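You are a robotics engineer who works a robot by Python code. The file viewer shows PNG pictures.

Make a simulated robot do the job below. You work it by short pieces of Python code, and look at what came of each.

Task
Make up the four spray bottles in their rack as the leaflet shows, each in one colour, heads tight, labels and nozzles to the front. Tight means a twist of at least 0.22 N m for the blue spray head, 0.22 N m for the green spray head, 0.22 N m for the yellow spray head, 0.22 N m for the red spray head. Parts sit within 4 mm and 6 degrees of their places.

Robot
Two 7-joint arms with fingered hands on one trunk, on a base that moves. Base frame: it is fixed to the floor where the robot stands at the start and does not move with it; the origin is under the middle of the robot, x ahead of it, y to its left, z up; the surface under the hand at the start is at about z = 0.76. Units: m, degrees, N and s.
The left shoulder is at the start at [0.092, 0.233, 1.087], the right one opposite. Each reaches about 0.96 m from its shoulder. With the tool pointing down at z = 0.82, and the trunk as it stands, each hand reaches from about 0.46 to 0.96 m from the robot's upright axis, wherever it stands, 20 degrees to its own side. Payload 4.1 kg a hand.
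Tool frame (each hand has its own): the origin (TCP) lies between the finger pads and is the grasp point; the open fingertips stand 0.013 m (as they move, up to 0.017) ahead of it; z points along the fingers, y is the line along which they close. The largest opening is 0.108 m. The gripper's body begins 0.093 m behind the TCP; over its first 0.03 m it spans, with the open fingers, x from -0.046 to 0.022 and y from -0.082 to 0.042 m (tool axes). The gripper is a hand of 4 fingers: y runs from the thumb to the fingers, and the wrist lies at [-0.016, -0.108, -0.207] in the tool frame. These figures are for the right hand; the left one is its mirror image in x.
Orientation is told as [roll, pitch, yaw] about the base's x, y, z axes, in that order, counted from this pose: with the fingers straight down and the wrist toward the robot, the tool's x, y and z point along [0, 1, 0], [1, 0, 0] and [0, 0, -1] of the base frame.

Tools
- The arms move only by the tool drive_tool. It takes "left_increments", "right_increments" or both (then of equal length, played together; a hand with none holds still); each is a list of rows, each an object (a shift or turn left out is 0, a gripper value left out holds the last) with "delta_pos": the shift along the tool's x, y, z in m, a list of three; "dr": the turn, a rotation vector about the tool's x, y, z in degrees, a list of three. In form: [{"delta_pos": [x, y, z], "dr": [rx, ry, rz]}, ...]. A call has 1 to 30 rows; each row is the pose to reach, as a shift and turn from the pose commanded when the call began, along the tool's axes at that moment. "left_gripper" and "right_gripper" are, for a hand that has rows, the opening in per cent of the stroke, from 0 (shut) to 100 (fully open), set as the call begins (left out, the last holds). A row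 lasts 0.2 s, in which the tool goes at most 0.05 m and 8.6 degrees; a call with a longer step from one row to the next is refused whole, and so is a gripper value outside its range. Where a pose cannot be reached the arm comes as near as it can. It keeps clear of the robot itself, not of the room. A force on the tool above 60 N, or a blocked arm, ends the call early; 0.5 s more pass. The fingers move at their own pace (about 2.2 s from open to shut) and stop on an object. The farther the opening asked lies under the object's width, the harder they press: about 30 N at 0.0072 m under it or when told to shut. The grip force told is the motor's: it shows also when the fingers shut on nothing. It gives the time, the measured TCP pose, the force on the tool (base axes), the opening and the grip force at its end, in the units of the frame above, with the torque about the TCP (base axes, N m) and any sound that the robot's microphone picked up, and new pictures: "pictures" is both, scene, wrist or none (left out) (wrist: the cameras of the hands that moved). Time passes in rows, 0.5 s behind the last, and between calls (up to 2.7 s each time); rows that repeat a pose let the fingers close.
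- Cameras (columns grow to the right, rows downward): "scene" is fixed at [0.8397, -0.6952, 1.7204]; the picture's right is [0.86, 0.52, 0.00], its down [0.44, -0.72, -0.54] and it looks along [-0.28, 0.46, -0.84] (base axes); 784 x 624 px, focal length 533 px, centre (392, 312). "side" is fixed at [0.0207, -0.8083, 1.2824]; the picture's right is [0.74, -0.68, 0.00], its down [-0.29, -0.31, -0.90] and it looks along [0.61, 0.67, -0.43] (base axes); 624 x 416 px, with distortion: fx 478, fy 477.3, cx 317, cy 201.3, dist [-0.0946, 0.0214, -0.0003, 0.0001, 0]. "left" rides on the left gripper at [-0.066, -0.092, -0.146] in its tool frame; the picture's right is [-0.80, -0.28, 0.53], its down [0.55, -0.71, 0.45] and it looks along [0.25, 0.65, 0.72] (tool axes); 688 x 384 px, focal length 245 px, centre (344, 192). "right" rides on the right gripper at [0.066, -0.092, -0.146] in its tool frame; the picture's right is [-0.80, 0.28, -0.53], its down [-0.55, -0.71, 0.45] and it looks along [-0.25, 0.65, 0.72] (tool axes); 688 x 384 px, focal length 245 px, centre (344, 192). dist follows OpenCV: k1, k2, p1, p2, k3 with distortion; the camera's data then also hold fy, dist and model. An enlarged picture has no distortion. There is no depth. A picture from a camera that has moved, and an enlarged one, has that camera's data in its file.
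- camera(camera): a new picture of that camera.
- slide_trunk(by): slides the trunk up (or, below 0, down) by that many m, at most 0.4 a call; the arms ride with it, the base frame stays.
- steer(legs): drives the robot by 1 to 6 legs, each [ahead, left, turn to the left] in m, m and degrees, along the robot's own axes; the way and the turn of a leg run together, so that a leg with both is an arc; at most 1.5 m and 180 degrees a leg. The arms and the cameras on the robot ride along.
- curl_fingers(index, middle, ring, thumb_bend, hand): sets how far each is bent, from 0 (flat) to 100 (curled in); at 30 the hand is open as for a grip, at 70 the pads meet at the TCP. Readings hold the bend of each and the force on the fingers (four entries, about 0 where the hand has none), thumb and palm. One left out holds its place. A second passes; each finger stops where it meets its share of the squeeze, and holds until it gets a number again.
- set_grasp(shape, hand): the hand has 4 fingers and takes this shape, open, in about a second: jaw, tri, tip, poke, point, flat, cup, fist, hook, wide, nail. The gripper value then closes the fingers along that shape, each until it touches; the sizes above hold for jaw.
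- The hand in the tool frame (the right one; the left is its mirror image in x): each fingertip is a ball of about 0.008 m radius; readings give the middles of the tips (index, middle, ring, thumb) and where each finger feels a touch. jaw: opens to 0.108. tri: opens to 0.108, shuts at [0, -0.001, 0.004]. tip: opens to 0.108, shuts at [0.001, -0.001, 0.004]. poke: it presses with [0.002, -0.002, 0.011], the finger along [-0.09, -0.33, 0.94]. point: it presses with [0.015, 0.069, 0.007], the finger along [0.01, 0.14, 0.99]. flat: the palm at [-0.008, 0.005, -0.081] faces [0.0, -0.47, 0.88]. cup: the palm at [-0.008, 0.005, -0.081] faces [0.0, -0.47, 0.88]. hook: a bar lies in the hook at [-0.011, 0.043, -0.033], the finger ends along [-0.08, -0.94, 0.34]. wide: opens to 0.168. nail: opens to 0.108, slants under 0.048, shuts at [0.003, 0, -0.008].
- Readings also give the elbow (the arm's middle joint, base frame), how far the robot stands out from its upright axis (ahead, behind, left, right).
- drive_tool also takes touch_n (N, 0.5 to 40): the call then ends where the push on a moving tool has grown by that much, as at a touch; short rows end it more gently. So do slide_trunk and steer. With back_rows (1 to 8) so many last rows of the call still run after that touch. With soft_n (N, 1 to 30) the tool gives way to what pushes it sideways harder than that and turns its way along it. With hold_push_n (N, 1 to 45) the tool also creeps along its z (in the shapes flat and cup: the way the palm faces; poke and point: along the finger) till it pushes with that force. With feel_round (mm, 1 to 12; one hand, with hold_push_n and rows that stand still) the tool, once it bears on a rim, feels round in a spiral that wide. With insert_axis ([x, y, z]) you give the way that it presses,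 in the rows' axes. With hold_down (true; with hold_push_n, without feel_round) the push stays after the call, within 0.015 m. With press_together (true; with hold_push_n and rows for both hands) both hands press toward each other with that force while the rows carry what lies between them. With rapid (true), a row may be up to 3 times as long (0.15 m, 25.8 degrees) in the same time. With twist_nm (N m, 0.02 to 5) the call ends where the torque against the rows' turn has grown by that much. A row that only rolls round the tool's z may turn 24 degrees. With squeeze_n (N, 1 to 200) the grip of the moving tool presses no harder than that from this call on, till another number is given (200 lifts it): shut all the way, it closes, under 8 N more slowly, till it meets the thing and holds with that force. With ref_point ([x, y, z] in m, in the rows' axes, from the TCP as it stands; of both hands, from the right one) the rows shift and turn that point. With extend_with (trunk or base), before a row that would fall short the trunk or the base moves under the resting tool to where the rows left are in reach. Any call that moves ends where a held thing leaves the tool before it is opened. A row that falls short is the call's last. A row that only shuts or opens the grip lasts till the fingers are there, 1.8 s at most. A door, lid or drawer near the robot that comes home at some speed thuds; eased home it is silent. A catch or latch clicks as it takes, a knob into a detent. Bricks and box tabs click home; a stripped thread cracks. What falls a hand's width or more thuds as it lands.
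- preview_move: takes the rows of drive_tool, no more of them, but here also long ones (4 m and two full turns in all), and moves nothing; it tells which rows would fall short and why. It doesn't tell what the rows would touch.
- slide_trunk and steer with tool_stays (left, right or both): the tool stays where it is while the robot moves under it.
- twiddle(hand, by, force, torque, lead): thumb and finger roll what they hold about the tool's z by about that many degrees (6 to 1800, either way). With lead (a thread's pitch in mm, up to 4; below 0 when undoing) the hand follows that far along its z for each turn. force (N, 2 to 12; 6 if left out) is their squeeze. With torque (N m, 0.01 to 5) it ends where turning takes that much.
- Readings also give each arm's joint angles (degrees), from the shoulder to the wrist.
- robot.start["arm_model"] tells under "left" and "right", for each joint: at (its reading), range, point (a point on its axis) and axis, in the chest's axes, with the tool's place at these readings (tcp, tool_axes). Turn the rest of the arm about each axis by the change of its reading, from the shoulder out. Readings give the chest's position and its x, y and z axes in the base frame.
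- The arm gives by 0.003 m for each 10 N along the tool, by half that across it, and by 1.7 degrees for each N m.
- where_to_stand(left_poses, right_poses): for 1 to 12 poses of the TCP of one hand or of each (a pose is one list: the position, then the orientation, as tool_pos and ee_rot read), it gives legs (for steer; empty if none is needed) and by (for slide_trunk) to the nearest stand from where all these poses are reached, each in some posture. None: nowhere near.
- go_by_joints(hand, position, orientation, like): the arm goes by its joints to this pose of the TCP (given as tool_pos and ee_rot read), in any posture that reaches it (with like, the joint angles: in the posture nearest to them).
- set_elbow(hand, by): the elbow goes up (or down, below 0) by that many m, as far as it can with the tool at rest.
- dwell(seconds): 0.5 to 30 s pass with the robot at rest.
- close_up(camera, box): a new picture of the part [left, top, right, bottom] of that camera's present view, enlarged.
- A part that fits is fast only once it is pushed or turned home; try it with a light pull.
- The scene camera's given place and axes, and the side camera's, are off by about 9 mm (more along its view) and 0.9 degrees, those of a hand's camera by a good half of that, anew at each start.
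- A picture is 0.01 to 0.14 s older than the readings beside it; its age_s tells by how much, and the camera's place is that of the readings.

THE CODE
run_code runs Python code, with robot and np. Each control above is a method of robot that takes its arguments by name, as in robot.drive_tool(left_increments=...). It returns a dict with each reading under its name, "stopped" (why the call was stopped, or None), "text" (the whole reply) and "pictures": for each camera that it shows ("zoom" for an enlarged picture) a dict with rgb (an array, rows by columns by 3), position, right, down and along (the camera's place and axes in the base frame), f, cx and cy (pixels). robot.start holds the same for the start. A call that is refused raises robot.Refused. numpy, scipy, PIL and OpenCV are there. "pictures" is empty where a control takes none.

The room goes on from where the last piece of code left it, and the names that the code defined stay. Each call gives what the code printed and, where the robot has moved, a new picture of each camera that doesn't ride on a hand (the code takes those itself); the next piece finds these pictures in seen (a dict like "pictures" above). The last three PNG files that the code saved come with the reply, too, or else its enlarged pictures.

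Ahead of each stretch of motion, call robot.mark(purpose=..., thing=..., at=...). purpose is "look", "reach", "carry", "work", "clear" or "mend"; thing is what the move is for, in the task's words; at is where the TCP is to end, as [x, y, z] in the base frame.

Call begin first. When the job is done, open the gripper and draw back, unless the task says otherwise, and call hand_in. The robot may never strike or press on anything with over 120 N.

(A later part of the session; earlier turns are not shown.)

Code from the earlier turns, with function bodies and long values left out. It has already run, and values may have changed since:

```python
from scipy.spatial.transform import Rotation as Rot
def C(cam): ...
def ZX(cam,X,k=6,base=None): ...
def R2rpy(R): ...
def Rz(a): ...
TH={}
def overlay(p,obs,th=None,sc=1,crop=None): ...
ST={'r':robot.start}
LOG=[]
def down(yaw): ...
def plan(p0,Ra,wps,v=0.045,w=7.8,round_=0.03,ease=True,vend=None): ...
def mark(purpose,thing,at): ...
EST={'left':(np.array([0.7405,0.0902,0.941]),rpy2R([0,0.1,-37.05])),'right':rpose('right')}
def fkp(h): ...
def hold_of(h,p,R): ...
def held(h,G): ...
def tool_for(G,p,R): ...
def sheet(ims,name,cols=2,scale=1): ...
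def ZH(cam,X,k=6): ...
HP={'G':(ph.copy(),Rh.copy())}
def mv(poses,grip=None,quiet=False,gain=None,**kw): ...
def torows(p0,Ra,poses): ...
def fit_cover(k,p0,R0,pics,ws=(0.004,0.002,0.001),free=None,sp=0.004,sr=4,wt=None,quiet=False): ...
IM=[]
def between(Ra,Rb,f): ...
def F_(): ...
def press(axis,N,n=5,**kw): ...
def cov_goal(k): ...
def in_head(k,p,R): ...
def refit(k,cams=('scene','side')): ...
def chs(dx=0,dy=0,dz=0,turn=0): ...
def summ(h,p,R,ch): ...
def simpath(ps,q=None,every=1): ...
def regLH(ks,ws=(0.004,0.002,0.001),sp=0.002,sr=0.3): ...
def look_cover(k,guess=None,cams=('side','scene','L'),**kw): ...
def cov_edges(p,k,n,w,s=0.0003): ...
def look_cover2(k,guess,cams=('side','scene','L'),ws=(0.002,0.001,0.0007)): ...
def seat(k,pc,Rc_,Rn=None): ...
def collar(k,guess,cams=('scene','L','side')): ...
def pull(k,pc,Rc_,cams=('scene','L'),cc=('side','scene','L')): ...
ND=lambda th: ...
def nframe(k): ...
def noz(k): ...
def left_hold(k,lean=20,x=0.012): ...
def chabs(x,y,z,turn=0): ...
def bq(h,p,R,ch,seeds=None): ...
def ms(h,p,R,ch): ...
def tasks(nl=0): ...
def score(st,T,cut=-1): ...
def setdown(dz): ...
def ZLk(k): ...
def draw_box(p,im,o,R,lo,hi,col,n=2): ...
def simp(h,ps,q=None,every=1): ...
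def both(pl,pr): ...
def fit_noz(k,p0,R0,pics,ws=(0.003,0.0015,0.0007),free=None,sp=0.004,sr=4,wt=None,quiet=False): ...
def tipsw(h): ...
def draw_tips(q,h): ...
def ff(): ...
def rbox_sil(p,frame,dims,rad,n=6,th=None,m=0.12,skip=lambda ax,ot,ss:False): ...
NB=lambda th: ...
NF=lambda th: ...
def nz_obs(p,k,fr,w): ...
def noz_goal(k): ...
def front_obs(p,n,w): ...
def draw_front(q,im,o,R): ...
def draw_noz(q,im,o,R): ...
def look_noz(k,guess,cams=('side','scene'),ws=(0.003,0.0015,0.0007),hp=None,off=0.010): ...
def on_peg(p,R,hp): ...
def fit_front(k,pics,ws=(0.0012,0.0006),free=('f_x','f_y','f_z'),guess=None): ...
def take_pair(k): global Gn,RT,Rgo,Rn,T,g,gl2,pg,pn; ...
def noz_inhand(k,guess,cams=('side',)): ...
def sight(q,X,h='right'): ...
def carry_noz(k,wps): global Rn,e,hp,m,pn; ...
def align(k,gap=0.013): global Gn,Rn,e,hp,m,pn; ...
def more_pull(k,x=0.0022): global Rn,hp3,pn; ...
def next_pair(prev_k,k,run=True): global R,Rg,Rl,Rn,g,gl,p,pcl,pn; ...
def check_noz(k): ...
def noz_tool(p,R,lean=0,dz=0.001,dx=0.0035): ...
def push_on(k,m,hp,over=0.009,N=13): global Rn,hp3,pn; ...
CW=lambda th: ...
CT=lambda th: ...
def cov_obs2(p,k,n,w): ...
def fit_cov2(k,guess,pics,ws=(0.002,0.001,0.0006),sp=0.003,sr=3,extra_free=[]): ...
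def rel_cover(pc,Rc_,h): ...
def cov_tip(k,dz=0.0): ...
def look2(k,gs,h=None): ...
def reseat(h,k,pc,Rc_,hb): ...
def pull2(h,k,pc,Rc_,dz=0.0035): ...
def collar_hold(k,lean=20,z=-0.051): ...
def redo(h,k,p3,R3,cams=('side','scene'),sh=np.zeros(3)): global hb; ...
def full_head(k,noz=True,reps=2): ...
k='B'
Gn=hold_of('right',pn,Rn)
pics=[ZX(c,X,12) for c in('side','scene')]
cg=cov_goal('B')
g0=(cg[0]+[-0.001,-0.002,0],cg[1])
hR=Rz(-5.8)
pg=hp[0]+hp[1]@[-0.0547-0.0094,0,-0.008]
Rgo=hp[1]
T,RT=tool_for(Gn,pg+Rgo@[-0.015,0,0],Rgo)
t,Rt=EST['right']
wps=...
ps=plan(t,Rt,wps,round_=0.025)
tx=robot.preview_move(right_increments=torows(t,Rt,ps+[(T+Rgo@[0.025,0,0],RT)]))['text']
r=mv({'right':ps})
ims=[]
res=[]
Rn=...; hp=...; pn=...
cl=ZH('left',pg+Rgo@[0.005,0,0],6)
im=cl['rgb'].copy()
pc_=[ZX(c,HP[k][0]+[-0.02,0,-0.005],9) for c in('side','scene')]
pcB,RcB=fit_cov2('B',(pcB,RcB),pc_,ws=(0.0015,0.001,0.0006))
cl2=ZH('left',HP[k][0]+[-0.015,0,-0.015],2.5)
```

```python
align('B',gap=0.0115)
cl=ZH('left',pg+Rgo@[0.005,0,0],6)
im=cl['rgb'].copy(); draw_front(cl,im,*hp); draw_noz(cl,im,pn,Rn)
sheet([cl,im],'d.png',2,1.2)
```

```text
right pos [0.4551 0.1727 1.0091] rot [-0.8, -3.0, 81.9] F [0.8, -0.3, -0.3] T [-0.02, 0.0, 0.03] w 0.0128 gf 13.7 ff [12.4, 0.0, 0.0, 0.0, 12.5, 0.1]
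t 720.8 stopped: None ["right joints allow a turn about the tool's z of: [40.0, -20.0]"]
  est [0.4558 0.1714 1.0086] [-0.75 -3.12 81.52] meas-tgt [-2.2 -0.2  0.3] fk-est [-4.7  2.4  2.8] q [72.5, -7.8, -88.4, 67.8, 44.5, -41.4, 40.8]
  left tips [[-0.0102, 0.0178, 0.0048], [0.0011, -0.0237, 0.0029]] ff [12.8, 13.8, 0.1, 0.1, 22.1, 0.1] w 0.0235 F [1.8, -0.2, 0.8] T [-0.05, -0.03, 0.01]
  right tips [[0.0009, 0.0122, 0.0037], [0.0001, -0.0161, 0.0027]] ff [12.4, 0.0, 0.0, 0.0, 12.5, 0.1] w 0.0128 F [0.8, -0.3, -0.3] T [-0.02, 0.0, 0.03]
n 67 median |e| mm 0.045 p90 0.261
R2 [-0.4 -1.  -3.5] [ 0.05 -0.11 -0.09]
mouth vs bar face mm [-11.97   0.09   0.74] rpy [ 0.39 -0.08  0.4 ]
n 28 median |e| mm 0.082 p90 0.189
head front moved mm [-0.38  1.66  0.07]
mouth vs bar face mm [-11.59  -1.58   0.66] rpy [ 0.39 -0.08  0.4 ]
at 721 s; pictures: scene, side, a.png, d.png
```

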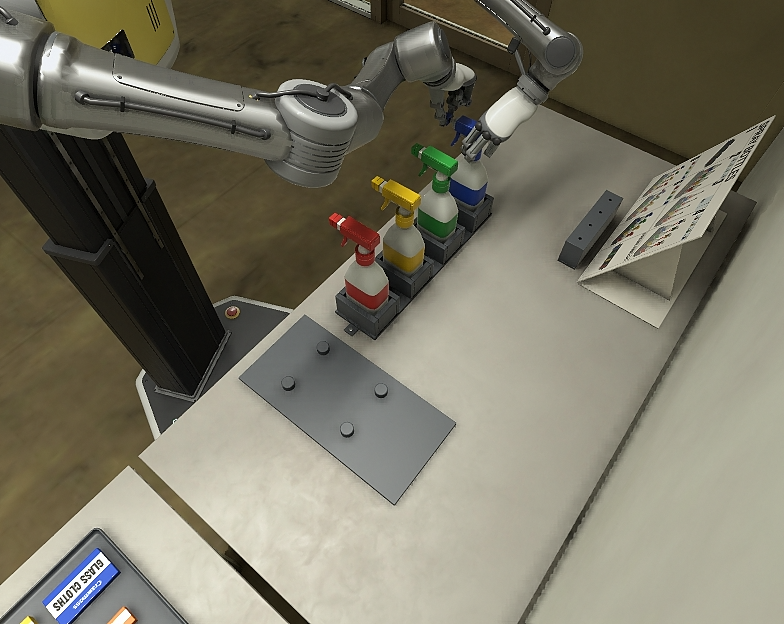

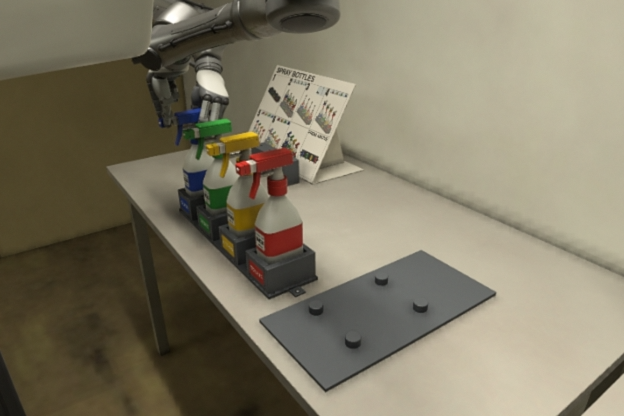

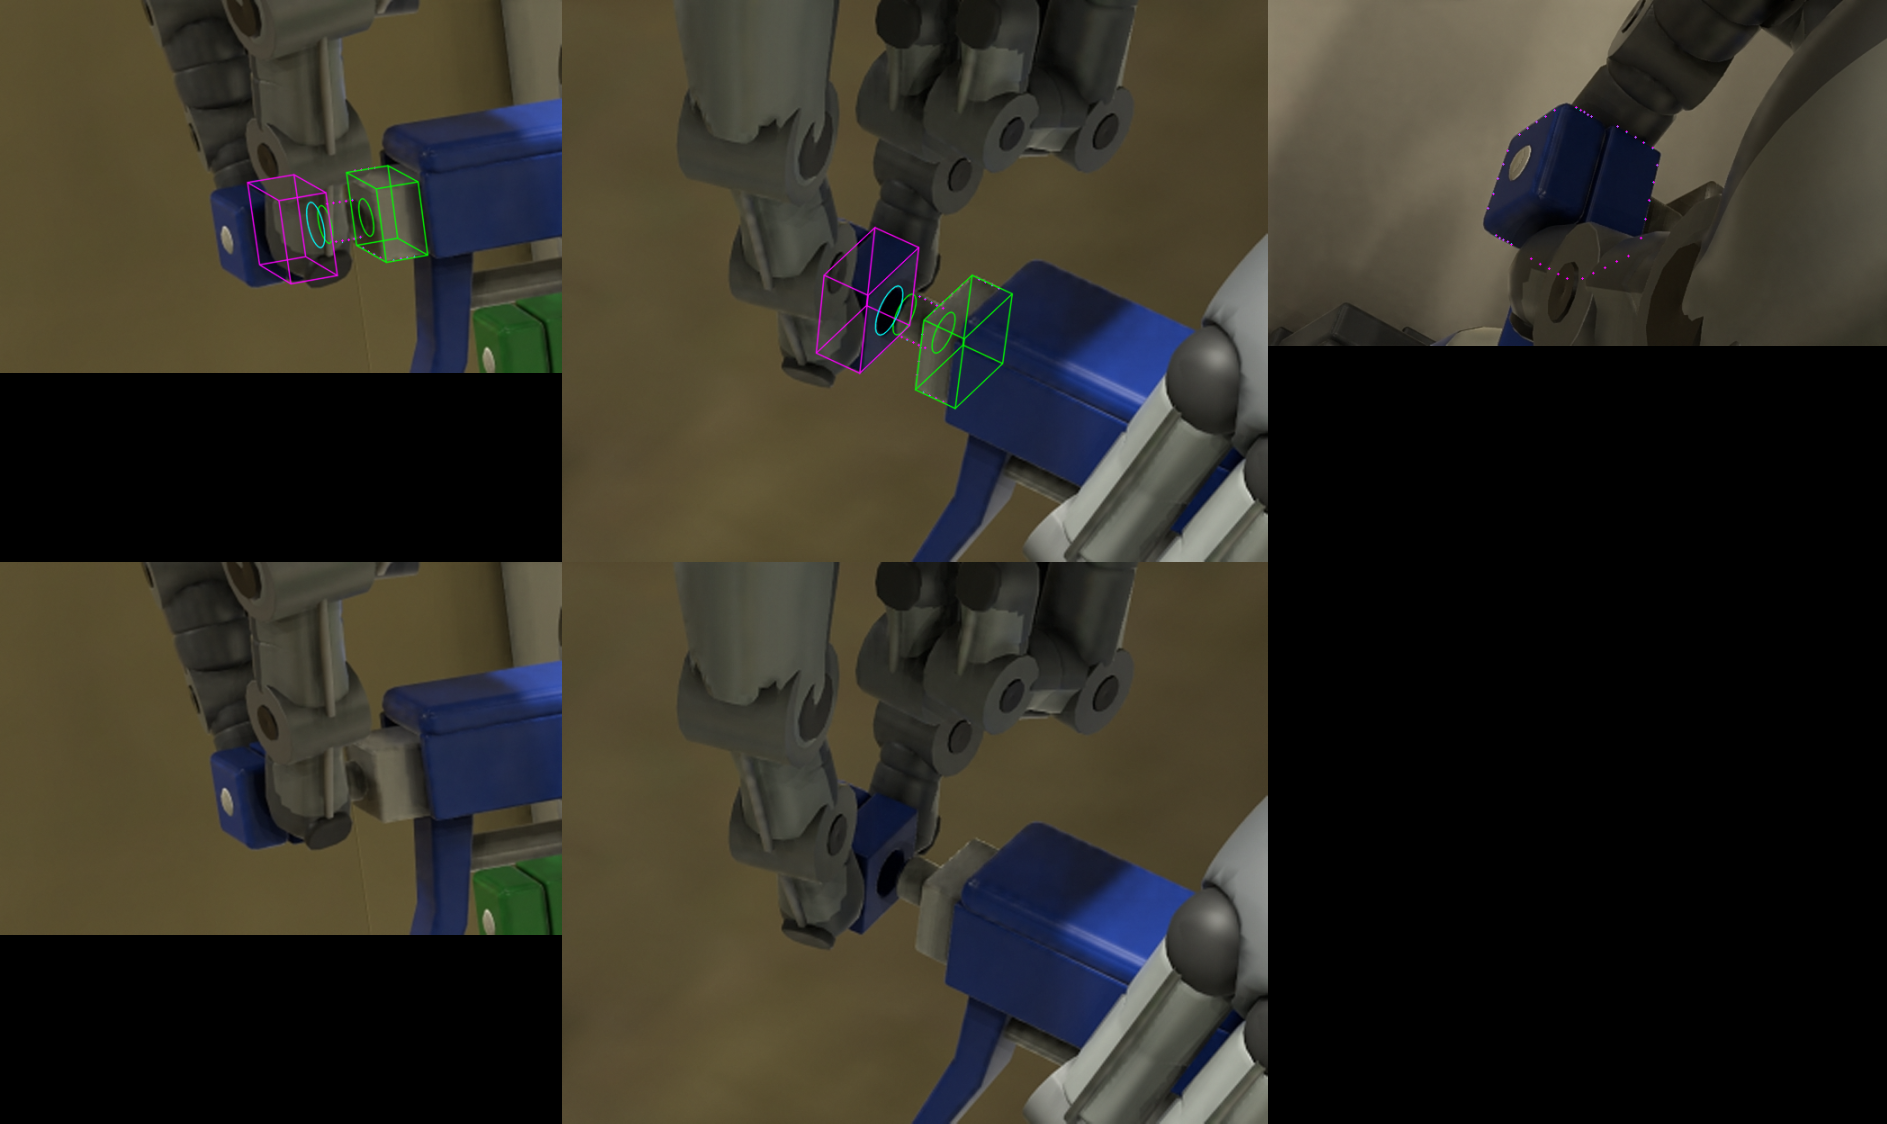

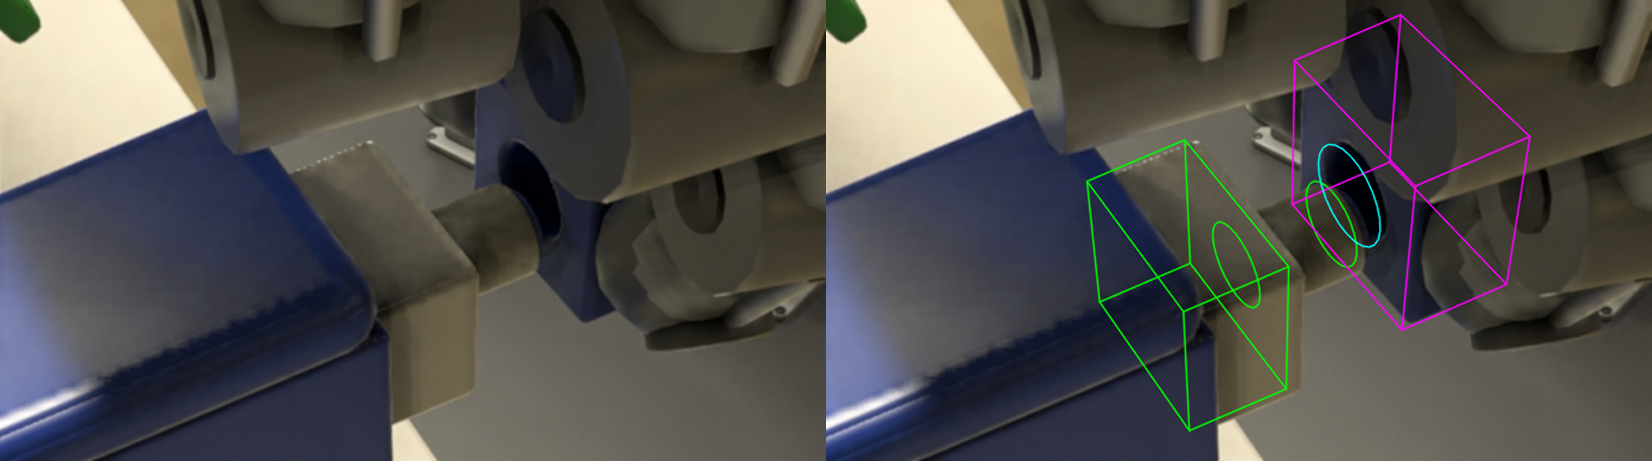

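```python
IM.clear(); pc_=[ZX(c,HP[k][0]+[-0.02,0,-0.005],9) for c in('side','scene')]
pcB,RcB=fit_cov2('B',(pcB,RcB),pc_,ws=(0.0015,0.001,0.0006)); print(pcB,(pcB-cg[0])*1000,Rot.from_matrix(RcB).as_euler('xyz',degrees=True))
cl2=ZH('left',HP[k][0]+[-0.015,0,-0.015],2.5); pcl3,Rcl3=fit_cover('B',*cov_goal('B'),[cl2],free=['o_x','o_y','o_yaw'],ws=(0.005,0.003,0.0015,0.001))
for i in range(2):
    pn,Rn=look_noz(k,(pn,Rn),hp=hp,ws=(0.001,0.0006))
    hp=fit_front(k,ST['pics'][:2],ws=(0.001,0.0006),guess=hp); m,e=on_peg(pn,Rn,hp)
for l in LOG[-6:]: print(l['t'],l['left_tool_pos'],l['left_ee_rot'],l['left_fingertips'],l['left_finger forces'],l['left_wrist_force'],l['left_joint angles'],l['chest position'])
sheet(IM+[ZX('scene',HP[k][0]+[-0.02,0,0.06],4),ZX('side',HP[k][0]+[-0.02,0,0.06],4),C('left')],'c.png',3,1.0)
```

```text
n 52 median |e| mm 0.117 p90 0.375
[0.5164 0.1651 1.0177] [-1.3266  0.6731  0.0098] [-1.0856 -0.9662 -6.7472]
n 22 median |e| mm 0.190 p90 0.502
cover [0.5161 0.1651 1.0177] rpy [ 0.    0.   -7.28] vs guess [-1.6  0.6  0. ]
n 66 median |e| mm 0.036 p90 0.160
R2 [-0.5 -1.1 -3. ] [ 0.05 -0.08 -0.06]
mouth vs bar face mm [-11.58  -1.35   0.51] rpy [ 0.73 -0.26  0.25]
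n 30 median |e| mm 0.057 p90 0.283
head front moved mm [-0.19  0.09 -0.06]
mouth vs bar face mm [-11.4   -1.44   0.57] rpy [ 0.73 -0.26  0.25]
n 66 median |e| mm 0.041 p90 0.193
R2 [-0.4 -1.  -3.4] [ 0.06 -0.1  -0.1 ]
mouth vs bar face mm [-11.37  -1.57   0.69] rpy [ 0.47 -0.13  0.31]
n 29 median |e| mm 0.063 p90 0.220
head front moved mm [ 0.04 -0.17  0.13]
mouth vs bar face mm [-11.42  -1.4    0.56] rpy [ 0.47 -0.13  0.31]
709.2 [0.5347, 0.1604, 0.9831] [-20.3, -0.1, -97.9] [[-0.0089, 0.0391, 0.004], [0.01, 0.0391, 0.0036], [0.028, -0.0079, -0.0602], [0.0032, -0.0397, 0.003]] [0.0, 0.1, 0.0, 0.0, 0.0, 0.0] [0.1, -0.1, -0.4] [63.7, 43.6, -76.7, 52.1, 123.1, -91.8, -92.6] [0.053, -0.3175, 1.4169]
710.5 [0.5293, 0.1622, 0.9642] [-20.3, -0.2, -97.9] [[-0.0089, 0.0391, 0.004], [0.01, 0.0391, 0.0036], [0.028, -0.0079, -0.0602], [0.0032, -0.0397, 0.003]] [0.0, 0.0, 0.0, 0.0, 0.0, 0.0] [0.3, -0.4, -0.1] [62.1, 42.4, -76.4, 50.2, 122.0, -91.2, -94.2] [0.0529, -0.3175, 1.4169]
712.8 [0.5293, 0.1622, 0.9642] [-20.3, -0.2, -98.0] [[-0.0105, 0.0184, 0.004], [0.0101, 0.0192, 0.0034], [0.0276, -0.0078, -0.0645], [0.0007, -0.0234, 0.0025]] [11.2, 9.7, 0.1, 0.1, 22.4, 0.0] [-0.8, -0.6, 0.2] [62.1, 42.3, -76.4, 50.1, 122.0, -91.3, -94.3] [0.053, -0.3175, 1.4169]
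714.7 [0.5294, 0.1623, 0.9641] [-20.3, -0.2, -97.8] [[-0.0105, 0.0184, 0.004], [0.0101, 0.0192, 0.0034], [0.0263, -0.004, -0.0708], [0.0007, -0.0234, 0.0025]] [11.8, 11.1, 0.1, 0.0, 21.8, 0.0] [-0.7, 0.4, -1.1] [62.1, 42.4, -76.4, 50.2, 122.0, -91.2, -94.2] [0.053, -0.3175, 1.4169]
719.9 [0.5297, 0.1632, 0.9641] [-20.3, -0.3, -97.8] [[-0.0102, 0.0178, 0.0048], [0.0097, 0.0181, 0.0046], [0.0263, -0.004, -0.0708], [0.0011, -0.0237, 0.0029]] [12.2, 11.6, 0.0, 0.0, 22.2, 0.0] [-0.3, -0.6, 0.1] [62.2, 42.8, -76.4, 51.2, 122.1, -91.0, -93.7] [0.0519, -0.3132, 1.4165]
720.8 [0.5298, 0.1636, 0.964] [-20.2, -0.2, -97.8] [[-0.0102, 0.0178, 0.0048], [0.0096, 0.0186, 0.0036], [0.0263, -0.004, -0.0708], [0.0011, -0.0237, 0.0029]] [12.8, 13.8, 0.1, 0.1, 22.1, 0.1] [1.8, -0.2, 0.8] [62.2, 42.8, -76.5, 51.2, 122.1, -90.8, -93.7] [0.0519, -0.3129, 1.417]
at 721 s; pictures: none, as the robot has not moved
```

```python
fr=hp[0]+hp[1]@[-0.0547,0,-0.008]; hR=Rz(-7.0); hp=(fr-hR@[-0.0547,0,-0.008],hR)
m,e=on_peg(pn,Rn,hp)
Gn=hold_of('right',pn,Rn); t,Rt=EST['right']
Rt2=Rz(-1.2)@Rt; mouth=pn+Rn@[TH['nz_L']/2,0,0]; Gm=Rt.T@(mouth-t)
ps=[(fr+hR@[-x,0.0002,0]-Rt2@Gm,Rt2) for x in(0.0113,0.0108,0.0092,0.0075,0.006)]
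mark('work','blue nozzle',fr-Rt2@Gm)
f0=fkp('right'); r=mv({'right':ps},touch_n=5,gain=0); ff(); print('fk moved',(hR.T@(fkp('right')-f0)*1000).round(1))
pn,Rn=look_noz(k,held('right',Gn),hp=hp)
hp=fit_front(k,ST['pics'][:2],guess=hp); m,e=on_peg(pn,Rn,hp)
ims=[]
for q in ST['pics'][:2]:
    im=overlay(q,ST['fo']); draw_front(q,im,*hp); draw_noz(q,im,pn,Rn); ims.append(im)
cl2=ZH('left',HP[k][0]+[-0.015,0,-0.015],2.5); pcl3,Rcl3=fit_cover('B',*cov_goal('B'),[cl2],free=['o_x','o_y','o_yaw'],ws=(0.005,0.003,0.0015,0.001))
sheet(ims+ST['ims'][2:]+ST['pics'][:2]+[ZH('left',pg+Rgo@[0.005,0,0],6)],'a.png',3,0.9)
```

```text
mouth vs bar face mm [-11.38  -1.64   0.56] rpy [ 0.47 -0.13  1.51]
right pos [0.4605 0.1742 1.0082] rot [-0.8, -2.9, 80.5] F [-0.9, 1.1, 0.7] T [0.02, 0.03, -0.01] w 0.0127 gf 13.8 ff [13.3, 0.1, 0.0, 0.1, 12.6, 0.0]
t 722.3 stopped: None ["right joints allow a turn about the tool's z of: [40.0, -10.0]"]
  est [0.4614 0.1727 1.008 ] [-0.75 -3.12 80.32] meas-tgt [-2.5 -0.7  0.7] fk-est [-5.2  1.9  2.2] q [77.3, -7.4, -94.5, 67.4, 46.6, -37.2, 47.9]
  left tips [[-0.0102, 0.0178, 0.0048], [0.0011, -0.0237, 0.0029]] ff [12.6, 13.9, 0.0, 0.0, 22.2, 0.0] w 0.0235 F [3.7, -1.4, 0.1] T [0.01, -0.08, 0.03]
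  right tips [[0.0009, 0.0122, 0.0037], [0.0001, -0.0161, 0.0027]] ff [13.3, 0.1, 0.0, 0.1, 12.6, 0.0] w 0.0127 F [-0.9, 1.1, 0.7] T [0.02, 0.03, -0.01]
fk moved [ 4.9  1.4 -1.1]
n 65 median |e| mm 0.046 p90 0.167
R2 [-1.2 -0.8 -3.7] [ 0.04 -0.19 -0.04]
mouth vs bar face mm [-7.08 -0.39 -0.3 ] rpy [ 0.55 -1.25  0.73]
n 22 median |e| mm 0.076 p90 0.209
head front moved mm [ 0.45 -0.8  -0.17]
mouth vs bar face mm [-7.52  0.41 -0.13] rpy [ 0.55 -1.25  0.73]
n 20 median |e| mm 0.108 p90 0.554
cover [0.5162 0.1647 1.0177] rpy [ 0.    0.   -7.36] vs guess [-1.6  0.2  0. ]
at 722 s; pictures: scene, side, a.png
```

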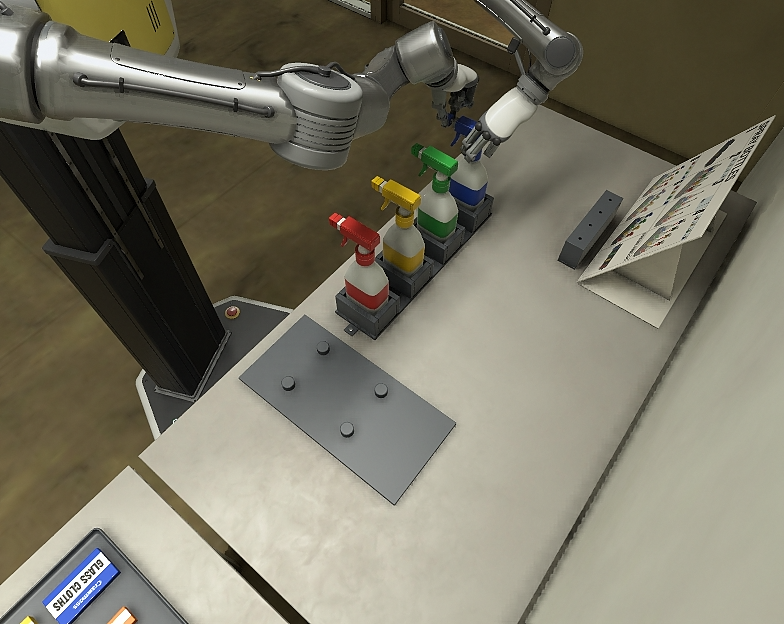

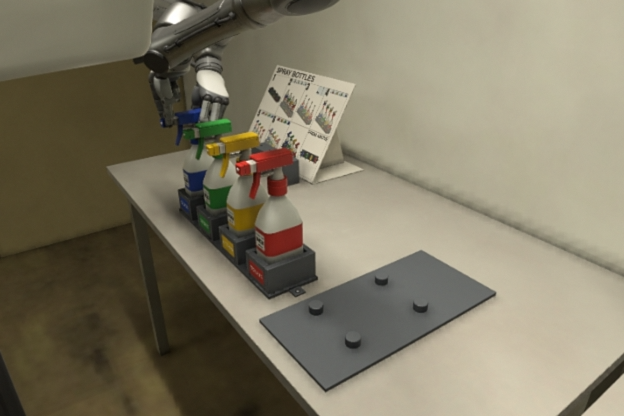

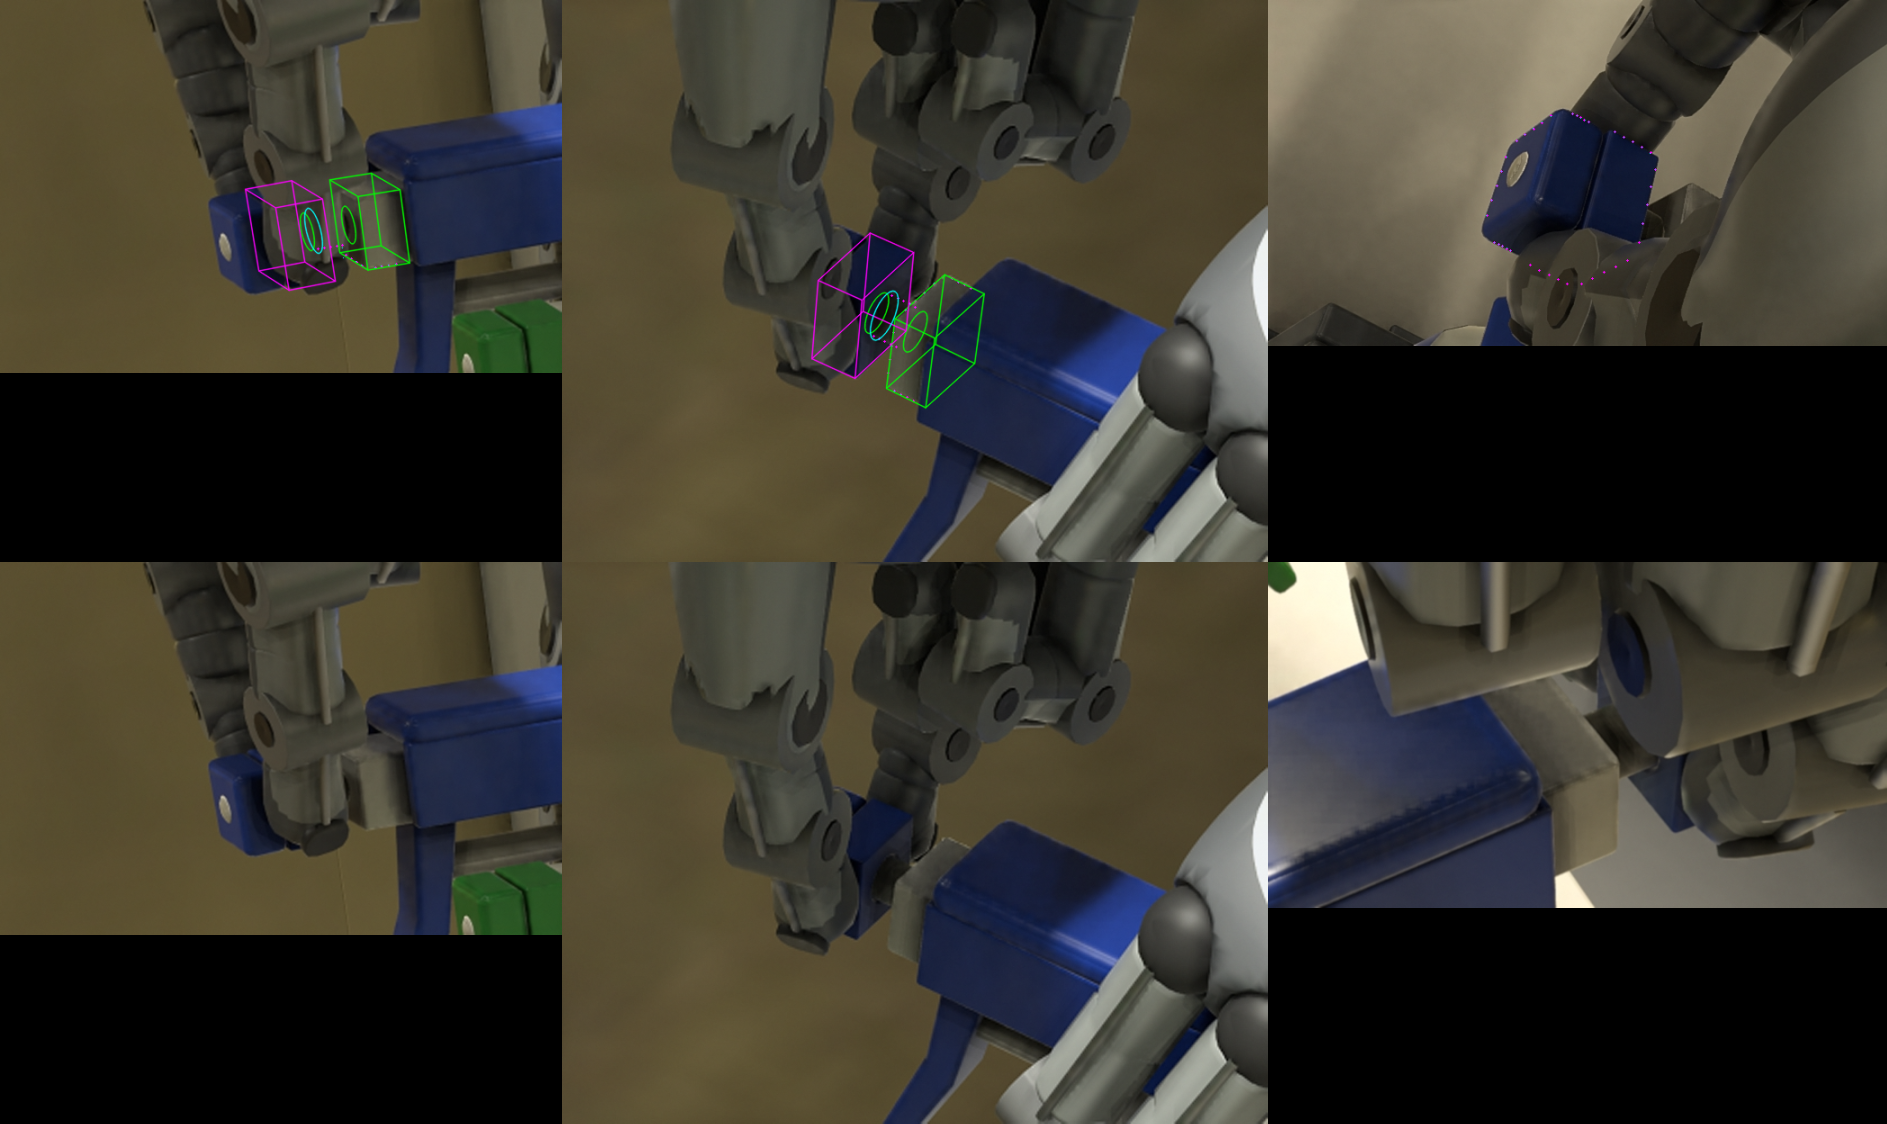

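```python
t,Rt=EST['right']; hR=hp[1]; D=0.0063
gaps=[0.0045,0.0028,0.001]+list(-np.arange(0.0007,0.0095,0.0017)); print(gaps)
ps=[(t+hR@[D-x,0,0],Rt) for x in gaps]; f0=fkp('right'); fl0=fkp('left')
r=mv({'right':ps},touch_n=13,gain=0); ff(); d=fkp('right')-f0; print('fk moved',(hR.T@d*1000).round(1),(hR.T@(fkp('left')-fl0)*1000).round(1))
print([l for l in r['text'].split('\n') if 'snap' in l or 'pop' in l])
pn,Rn=look_noz(k,(pn+d*0.85,Rn),hp=hp)
hp3=fit_front(k,ST['pics'][:2],guess=(hp[0]+hR@[0.003,0,0],hR),ws=(0.0025,0.0015,0.001,0.0006)); on_peg(pn,Rn,hp3)
sheet(ST['ims']+ST['pics'][:2]+[ZH('left',pg+Rgo@[0.005,0,0],4)],'b.png',3,0.8)
```

```text
[0.0045, 0.0028, 0.001, np.float64(-0.0007), np.float64(-0.0024), np.float64(-0.0040999999999999995), np.float64(-0.005799999999999999), np.float64(-0.007499999999999999), np.float64(-0.009199999999999998)]
right pos [0.4715 0.1722 1.0089] rot [-0.4, -2.9, 80.6] F [-10.3, 1.5, 3.3] T [0.01, 0.03, -0.06] w 0.0131 gf 14.6 ff [14.1, 0.1, 0.1, 0.1, 14.1, 0.0]
t 724.6 stopped: None ["right joints allow a turn about the tool's z of: [50.0, -10.0]", 'heard: snap']
  est [0.4726 0.1712 1.0094] [-0.4  -2.92 80.68] meas-tgt [-5.8 -0.   1. ] fk-est [-4.5  2.1  2.4] q [77.7, -6.9, -94.3, 66.4, 48.9, -36.1, 45.6]
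SOUND ['heard: snap']
  left tips [[-0.0102, 0.0178, 0.0048], [0.0011, -0.0237, 0.0029]] ff [12.1, 14.8, 0.1, 0.2, 24.9, 0.1] w 0.0232 F [10.3, -0.7, 0.1] T [-0.04, -0.11, -0.01]
  right tips [[0.0009, 0.0122, 0.0037], [0.0001, -0.0161, 0.0027]] ff [14.1, 0.1, 0.1, 0.1, 14.1, 0.0] w 0.0131 F [-10.3, 1.5, 3.3] T [0.01, 0.03, -0.06]
fk moved [11.9  0.2  1.5] [ 2.  -0.2  0.3]
['heard: snap']
n 64 median |e| mm 0.041 p90 0.135
R2 [-1.4 -0.8 -3. ] [-0.04 -0.09 -0.2 ]
mouth vs bar face mm [ 2.94 -0.19  1.75] rpy [0.84 0.79 0.29]
n 19 median |e| mm 0.061 p90 0.444
head front moved mm [-1.95  5.69 -3.22]
mouth vs bar face mm [ 1.89 -5.88  4.97] rpy [0.84 0.79 0.29]
at 725 s; pictures: scene, side, b.png
```

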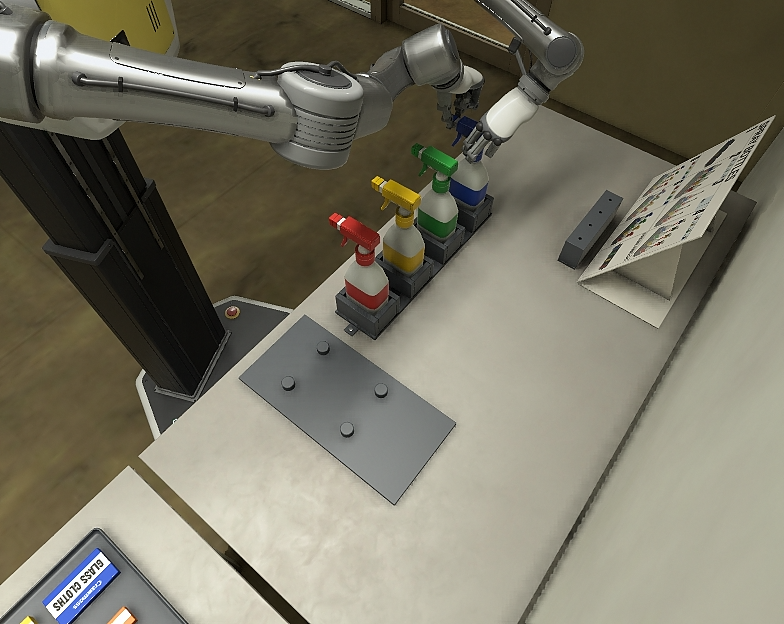

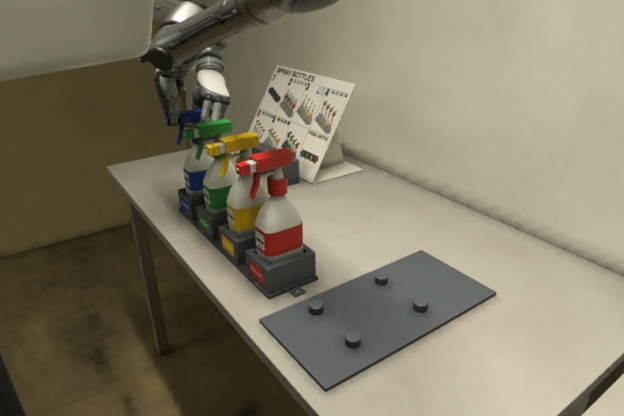

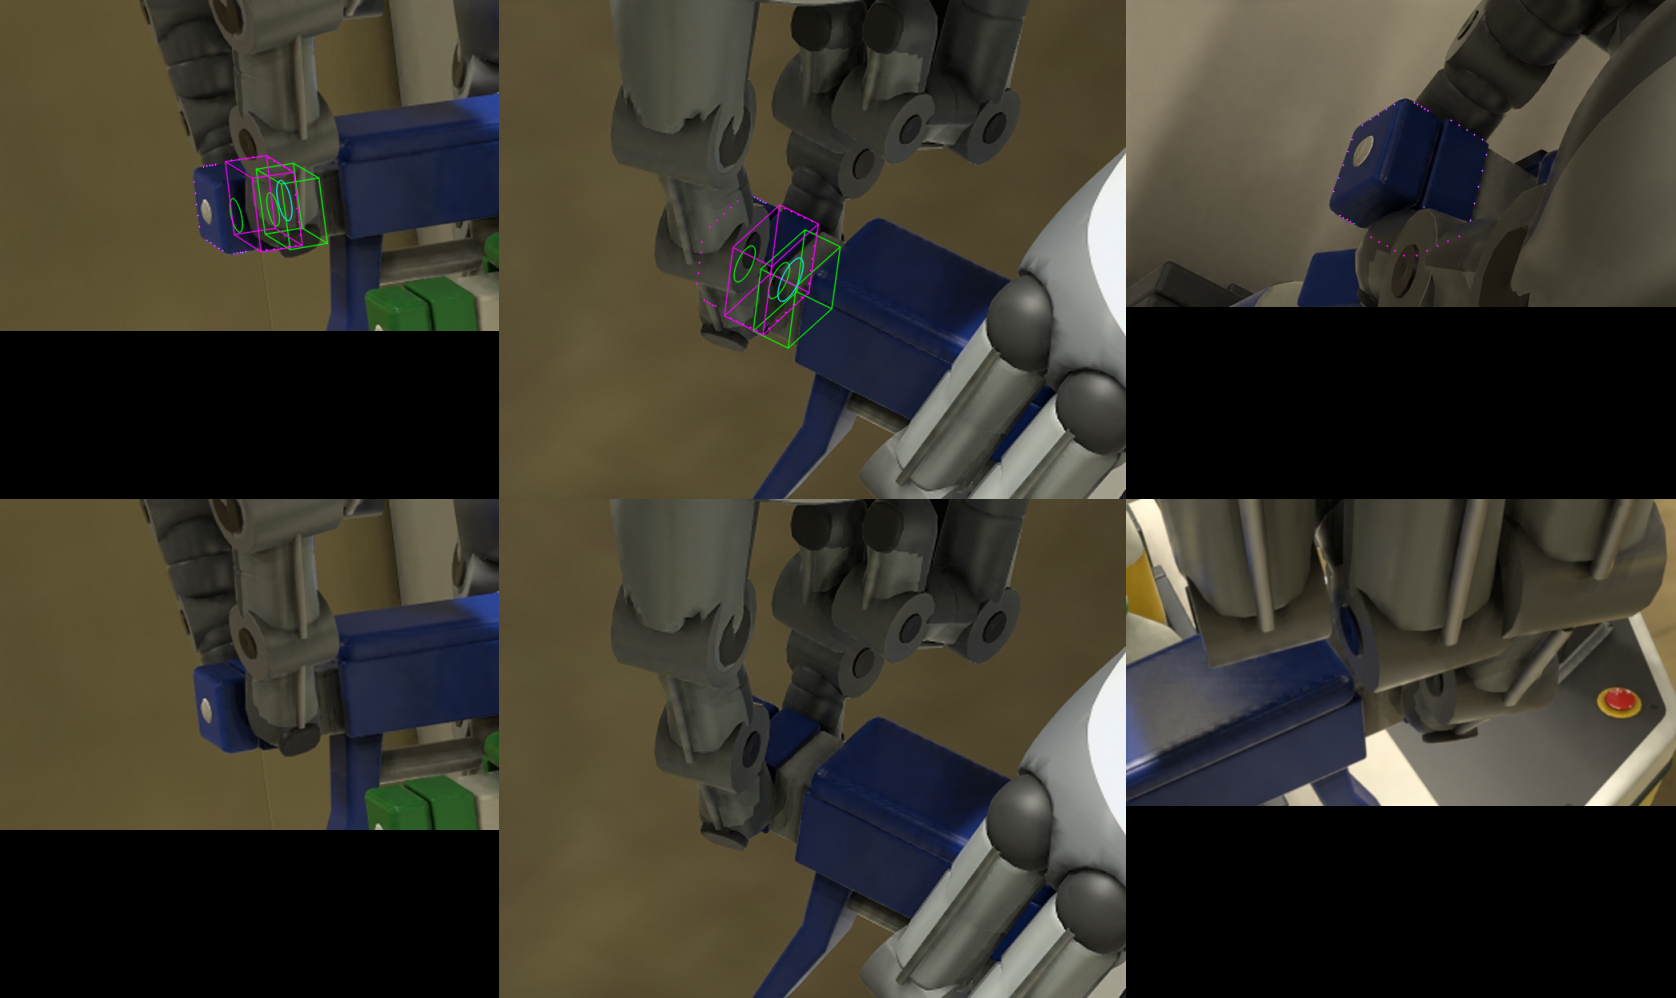

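```python
EST['right']=(ps[-1][0].copy(),ps[-1][1].copy())
t,Rt=EST['right']; back=0.0092+0.004
ps=[(t+hR@[-x,0,0],Rt) for x in (0.004,0.008,back-0.001,back,back)]
f0=fkp('right'); fl0=fkp('left')
r=mv({'right':ps},gain=0); ff(); d=fkp('right')-f0; print('fk moved',(hR.T@d*1000).round(1),(hR.T@(fkp('left')-fl0)*1000).round(1))
pn,Rn=look_noz(k,(hp[0]+hR@[-0.0547-0.003-0.0094,0,-0.008],Rn),hp=hp)
IM.clear(); pc_=[ZX(c,HP[k][0]+[-0.02,0,-0.005],9) for c in('side','scene')]
pcB,RcB=fit_cov2('B',(pcB+hR@[-0.002,0,0],RcB),pc_,ws=(0.002,0.0015,0.001,0.0006)); print(pcB,(pcB-cg[0])*1000,Rot.from_matrix(RcB).as_euler('xyz',degrees=True))
print('nozzle vs cover',(RcB.T@(pn-pcB)*1000).round(1),'nominal',(-0.0547-0.0094+0.0102)*1000,(-0.008-0.0063)*1000)
sheet(ST['ims']+ST['pics'][:2]+IM,'b.png',3,0.8)
```

```text
right pos [0.4637 0.1734 1.0086] rot [-0.8, -2.8, 80.4] F [2.6, 1.1, -1.1] T [0.01, 0.0, 0.04] w 0.0126 gf 13.8 ff [13.4, 0.1, 0.0, 0.0, 13.1, 0.0]
t 726.1 stopped: None ["right joints allow a turn about the tool's z of: [40.0, -10.0]"]
  est [0.4637 0.1724 1.008 ] [-0.75 -3.12 80.32] meas-tgt [-0.3 -0.6  0.6] fk-est [-3.2  2.1  2.8] q [77.2, -7.3, -94.1, 67.0, 47.1, -37.2, 47.0]
  left tips [[-0.0102, 0.0178, 0.0048], [0.0011, -0.0237, 0.0029]] ff [13.9, 13.5, 0.1, 0.0, 21.7, 0.0] w 0.0232 F [-2.8, -1.5, 1.4] T [-0.06, -0.08, 0.03]
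  right tips [[0.0009, 0.0122, 0.0037], [0.0001, -0.0161, 0.0027]] ff [13.4, 0.1, 0.0, 0.0, 13.1, 0.0] w 0.0126 F [2.6, 1.1, -1.1] T [0.01, 0.0, 0.04]
fk moved [-7.7  0.2 -0.9] [-2.6  0.3  0.5]
n 63 median |e| mm 0.048 p90 0.159
R2 [-0.3 -0.  -2.9] [-0.11 -0.01 -0.16]
mouth vs bar face mm [-2.98 -0.38  0.06] rpy [ 0.68 -0.84 -0.03]
n 51 median |e| mm 0.117 p90 0.256
[0.5149 0.1643 1.0179] [-2.8279 -0.1863  0.2719] [-1.2072 -1.2993 -6.0081]
nozzle vs cover [-55.6   0.3 -13.2] nominal -53.900000000000006 -14.3
at 726 s; pictures: scene, side, b.png
```

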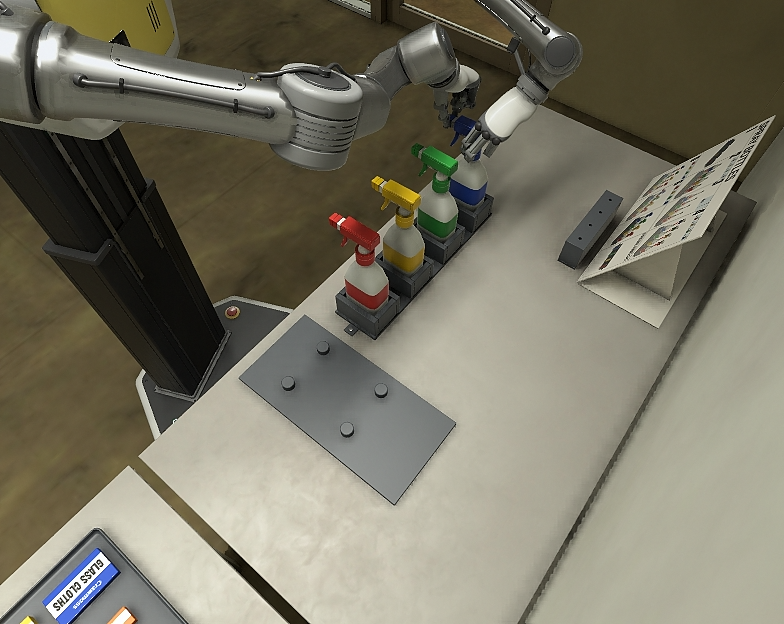

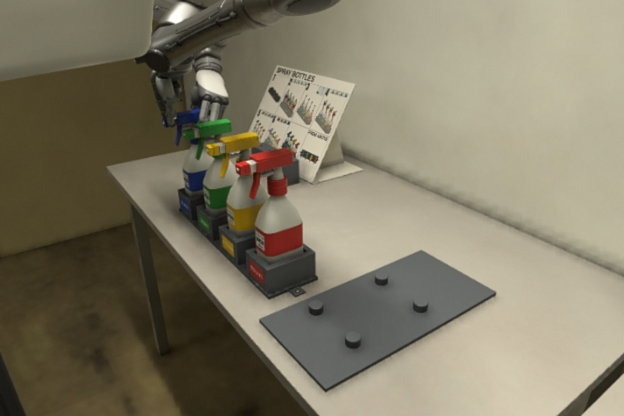

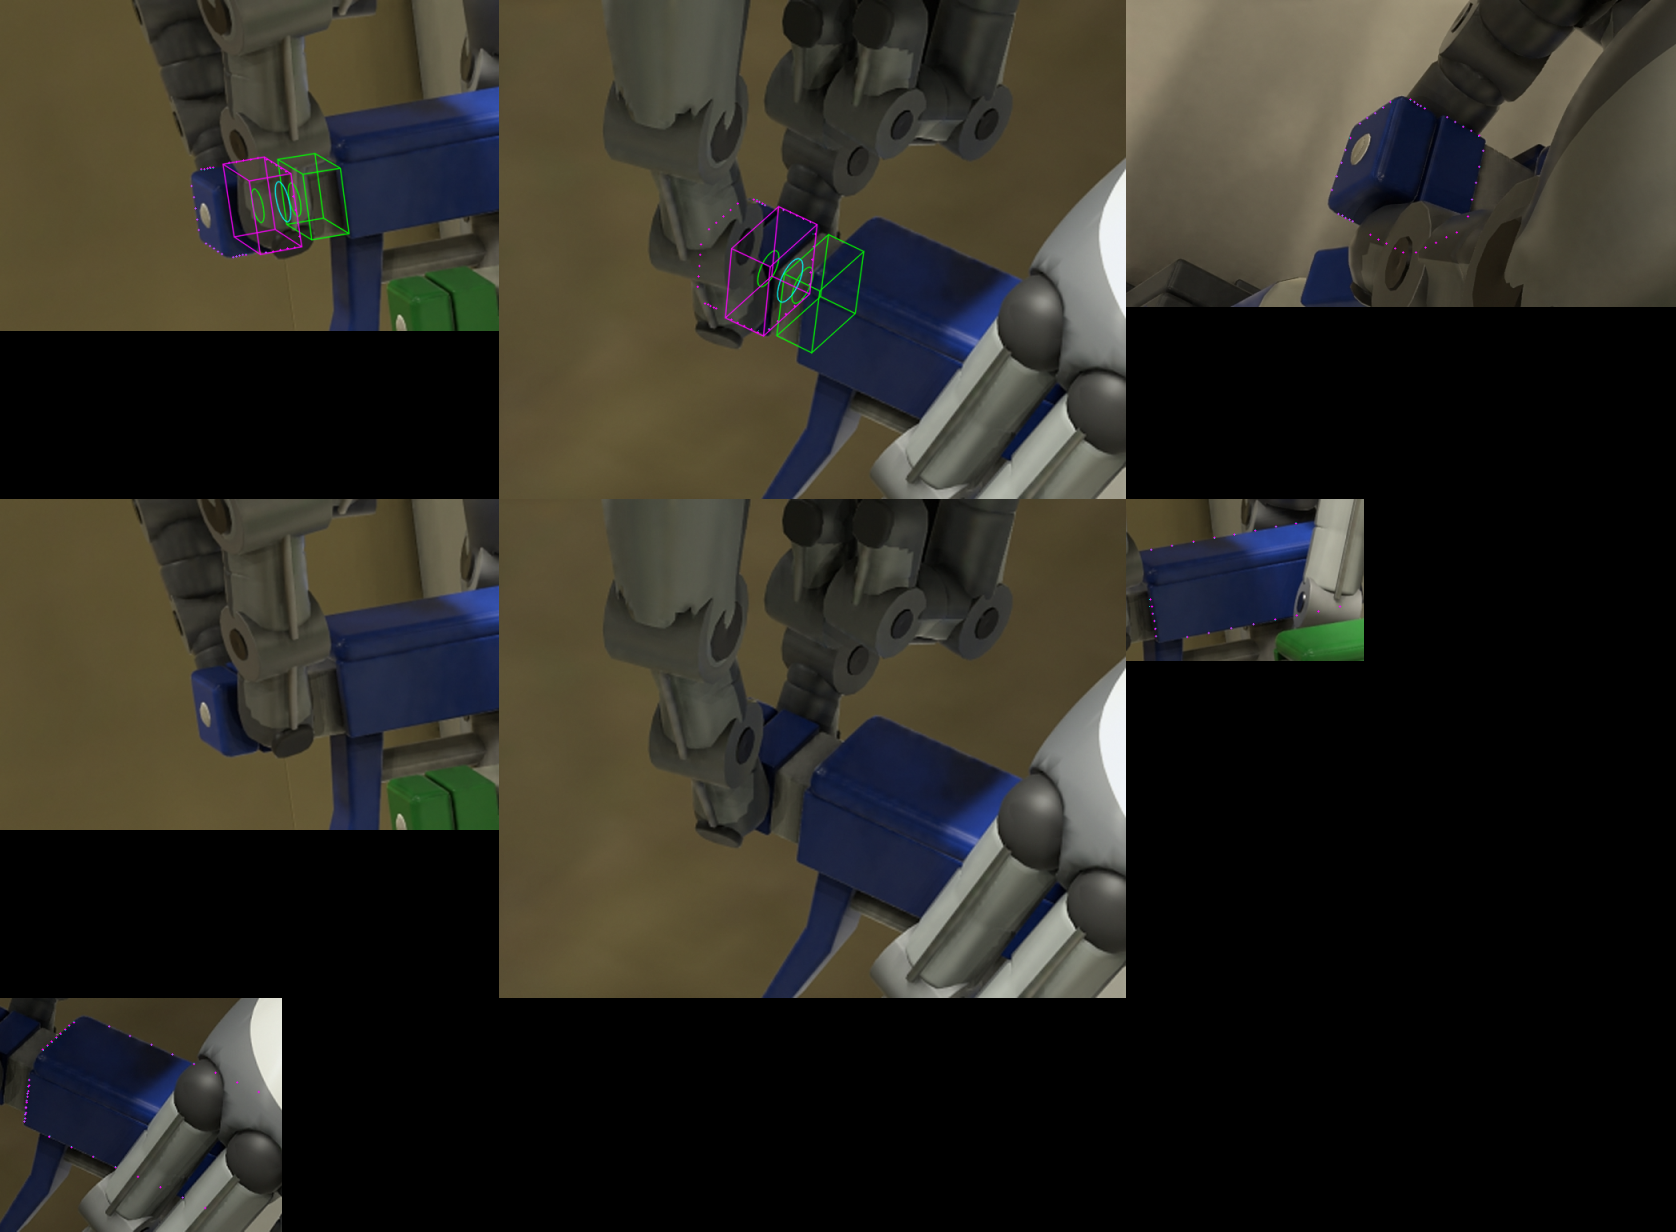

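```python
t,Rt=EST['right']; tl,Rtl=EST['left']
Re=down(80)
a0=t+hR@[-0.014,-0.003,0.032]
pr=plan(t,Rt,[(a0,Rt),(a0+hR@[0,-0.05,0.035],Re),(np.array([0.46,-0.085,1.085]),Re)],round_=0.02)
pl=plan(tl,Rtl,[(tl-Rtl[:,2]*0.06,Rtl),(tl-Rtl[:,2]*0.115,Rtl)],v=0.025)
tx=both(pl,pr); print(len(pl),len(pr),tx[:80]); simp('right',pr,every=3); assert tx.startswith('every')
mark('clear','blue nozzle',pr[-1][0])
r=mv({'left':[EST['left']]*3,'right':[EST['right']]*3},{'left':58,'right':30},quiet=True); ff()
X=HP[k][0]+[-0.02,0,-0.02]
sheet([draw_tips(ZX('scene',X,7),'left'),ZX('side',X,7),ZH('left',HP[k][0]+[-0.005,0,-0.035],2.5)],'a.png',3,0.8)
```

```text
7 9 every row is in reach
left fingertips at the last pose, as now bent (base frame)
r [0.456 0.171 1.025] [ 78.  -6. -93.  70.  46. -39.  49.] 0.0 [ 0.48 -0.28  1.31] 0.103
r [0.447 0.079 1.077] [ 80.   9. -91.  97.  44. -50.  56.] 0.0 [ 0.54 -0.35  1.34] 0.162
r [ 0.457 -0.044  1.083] [ 75.  26. -92. 118.  37. -53.  59.] 0.0 [ 0.57 -0.47  1.35] 0.168
r [ 0.46  -0.085  1.085] [ 73.  32. -93. 124.  35. -53.  59.] 0.0 [ 0.57 -0.51  1.35] 0.167
  left tips [[-0.0101, 0.0389, 0.0042], [0.0042, -0.04, 0.0029]] ff [0.0, 0.0, 0.0, 0.0, 0.0, 0.0] w 0.0616 F [-0.6, 0.5, -0.5] T [0.03, -0.05, -0.01]
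  right tips [[0.0001, 0.0241, 0.0042], [-0.0019, -0.0245, 0.0028]] ff [0.1, 0.1, 0.0, 0.0, 0.0, 0.0] w 0.0332 F [-0.2, 0.4, 0.4] T [0.0, -0.02, 0.01]
at 729 s; pictures: scene, side, a.png
```

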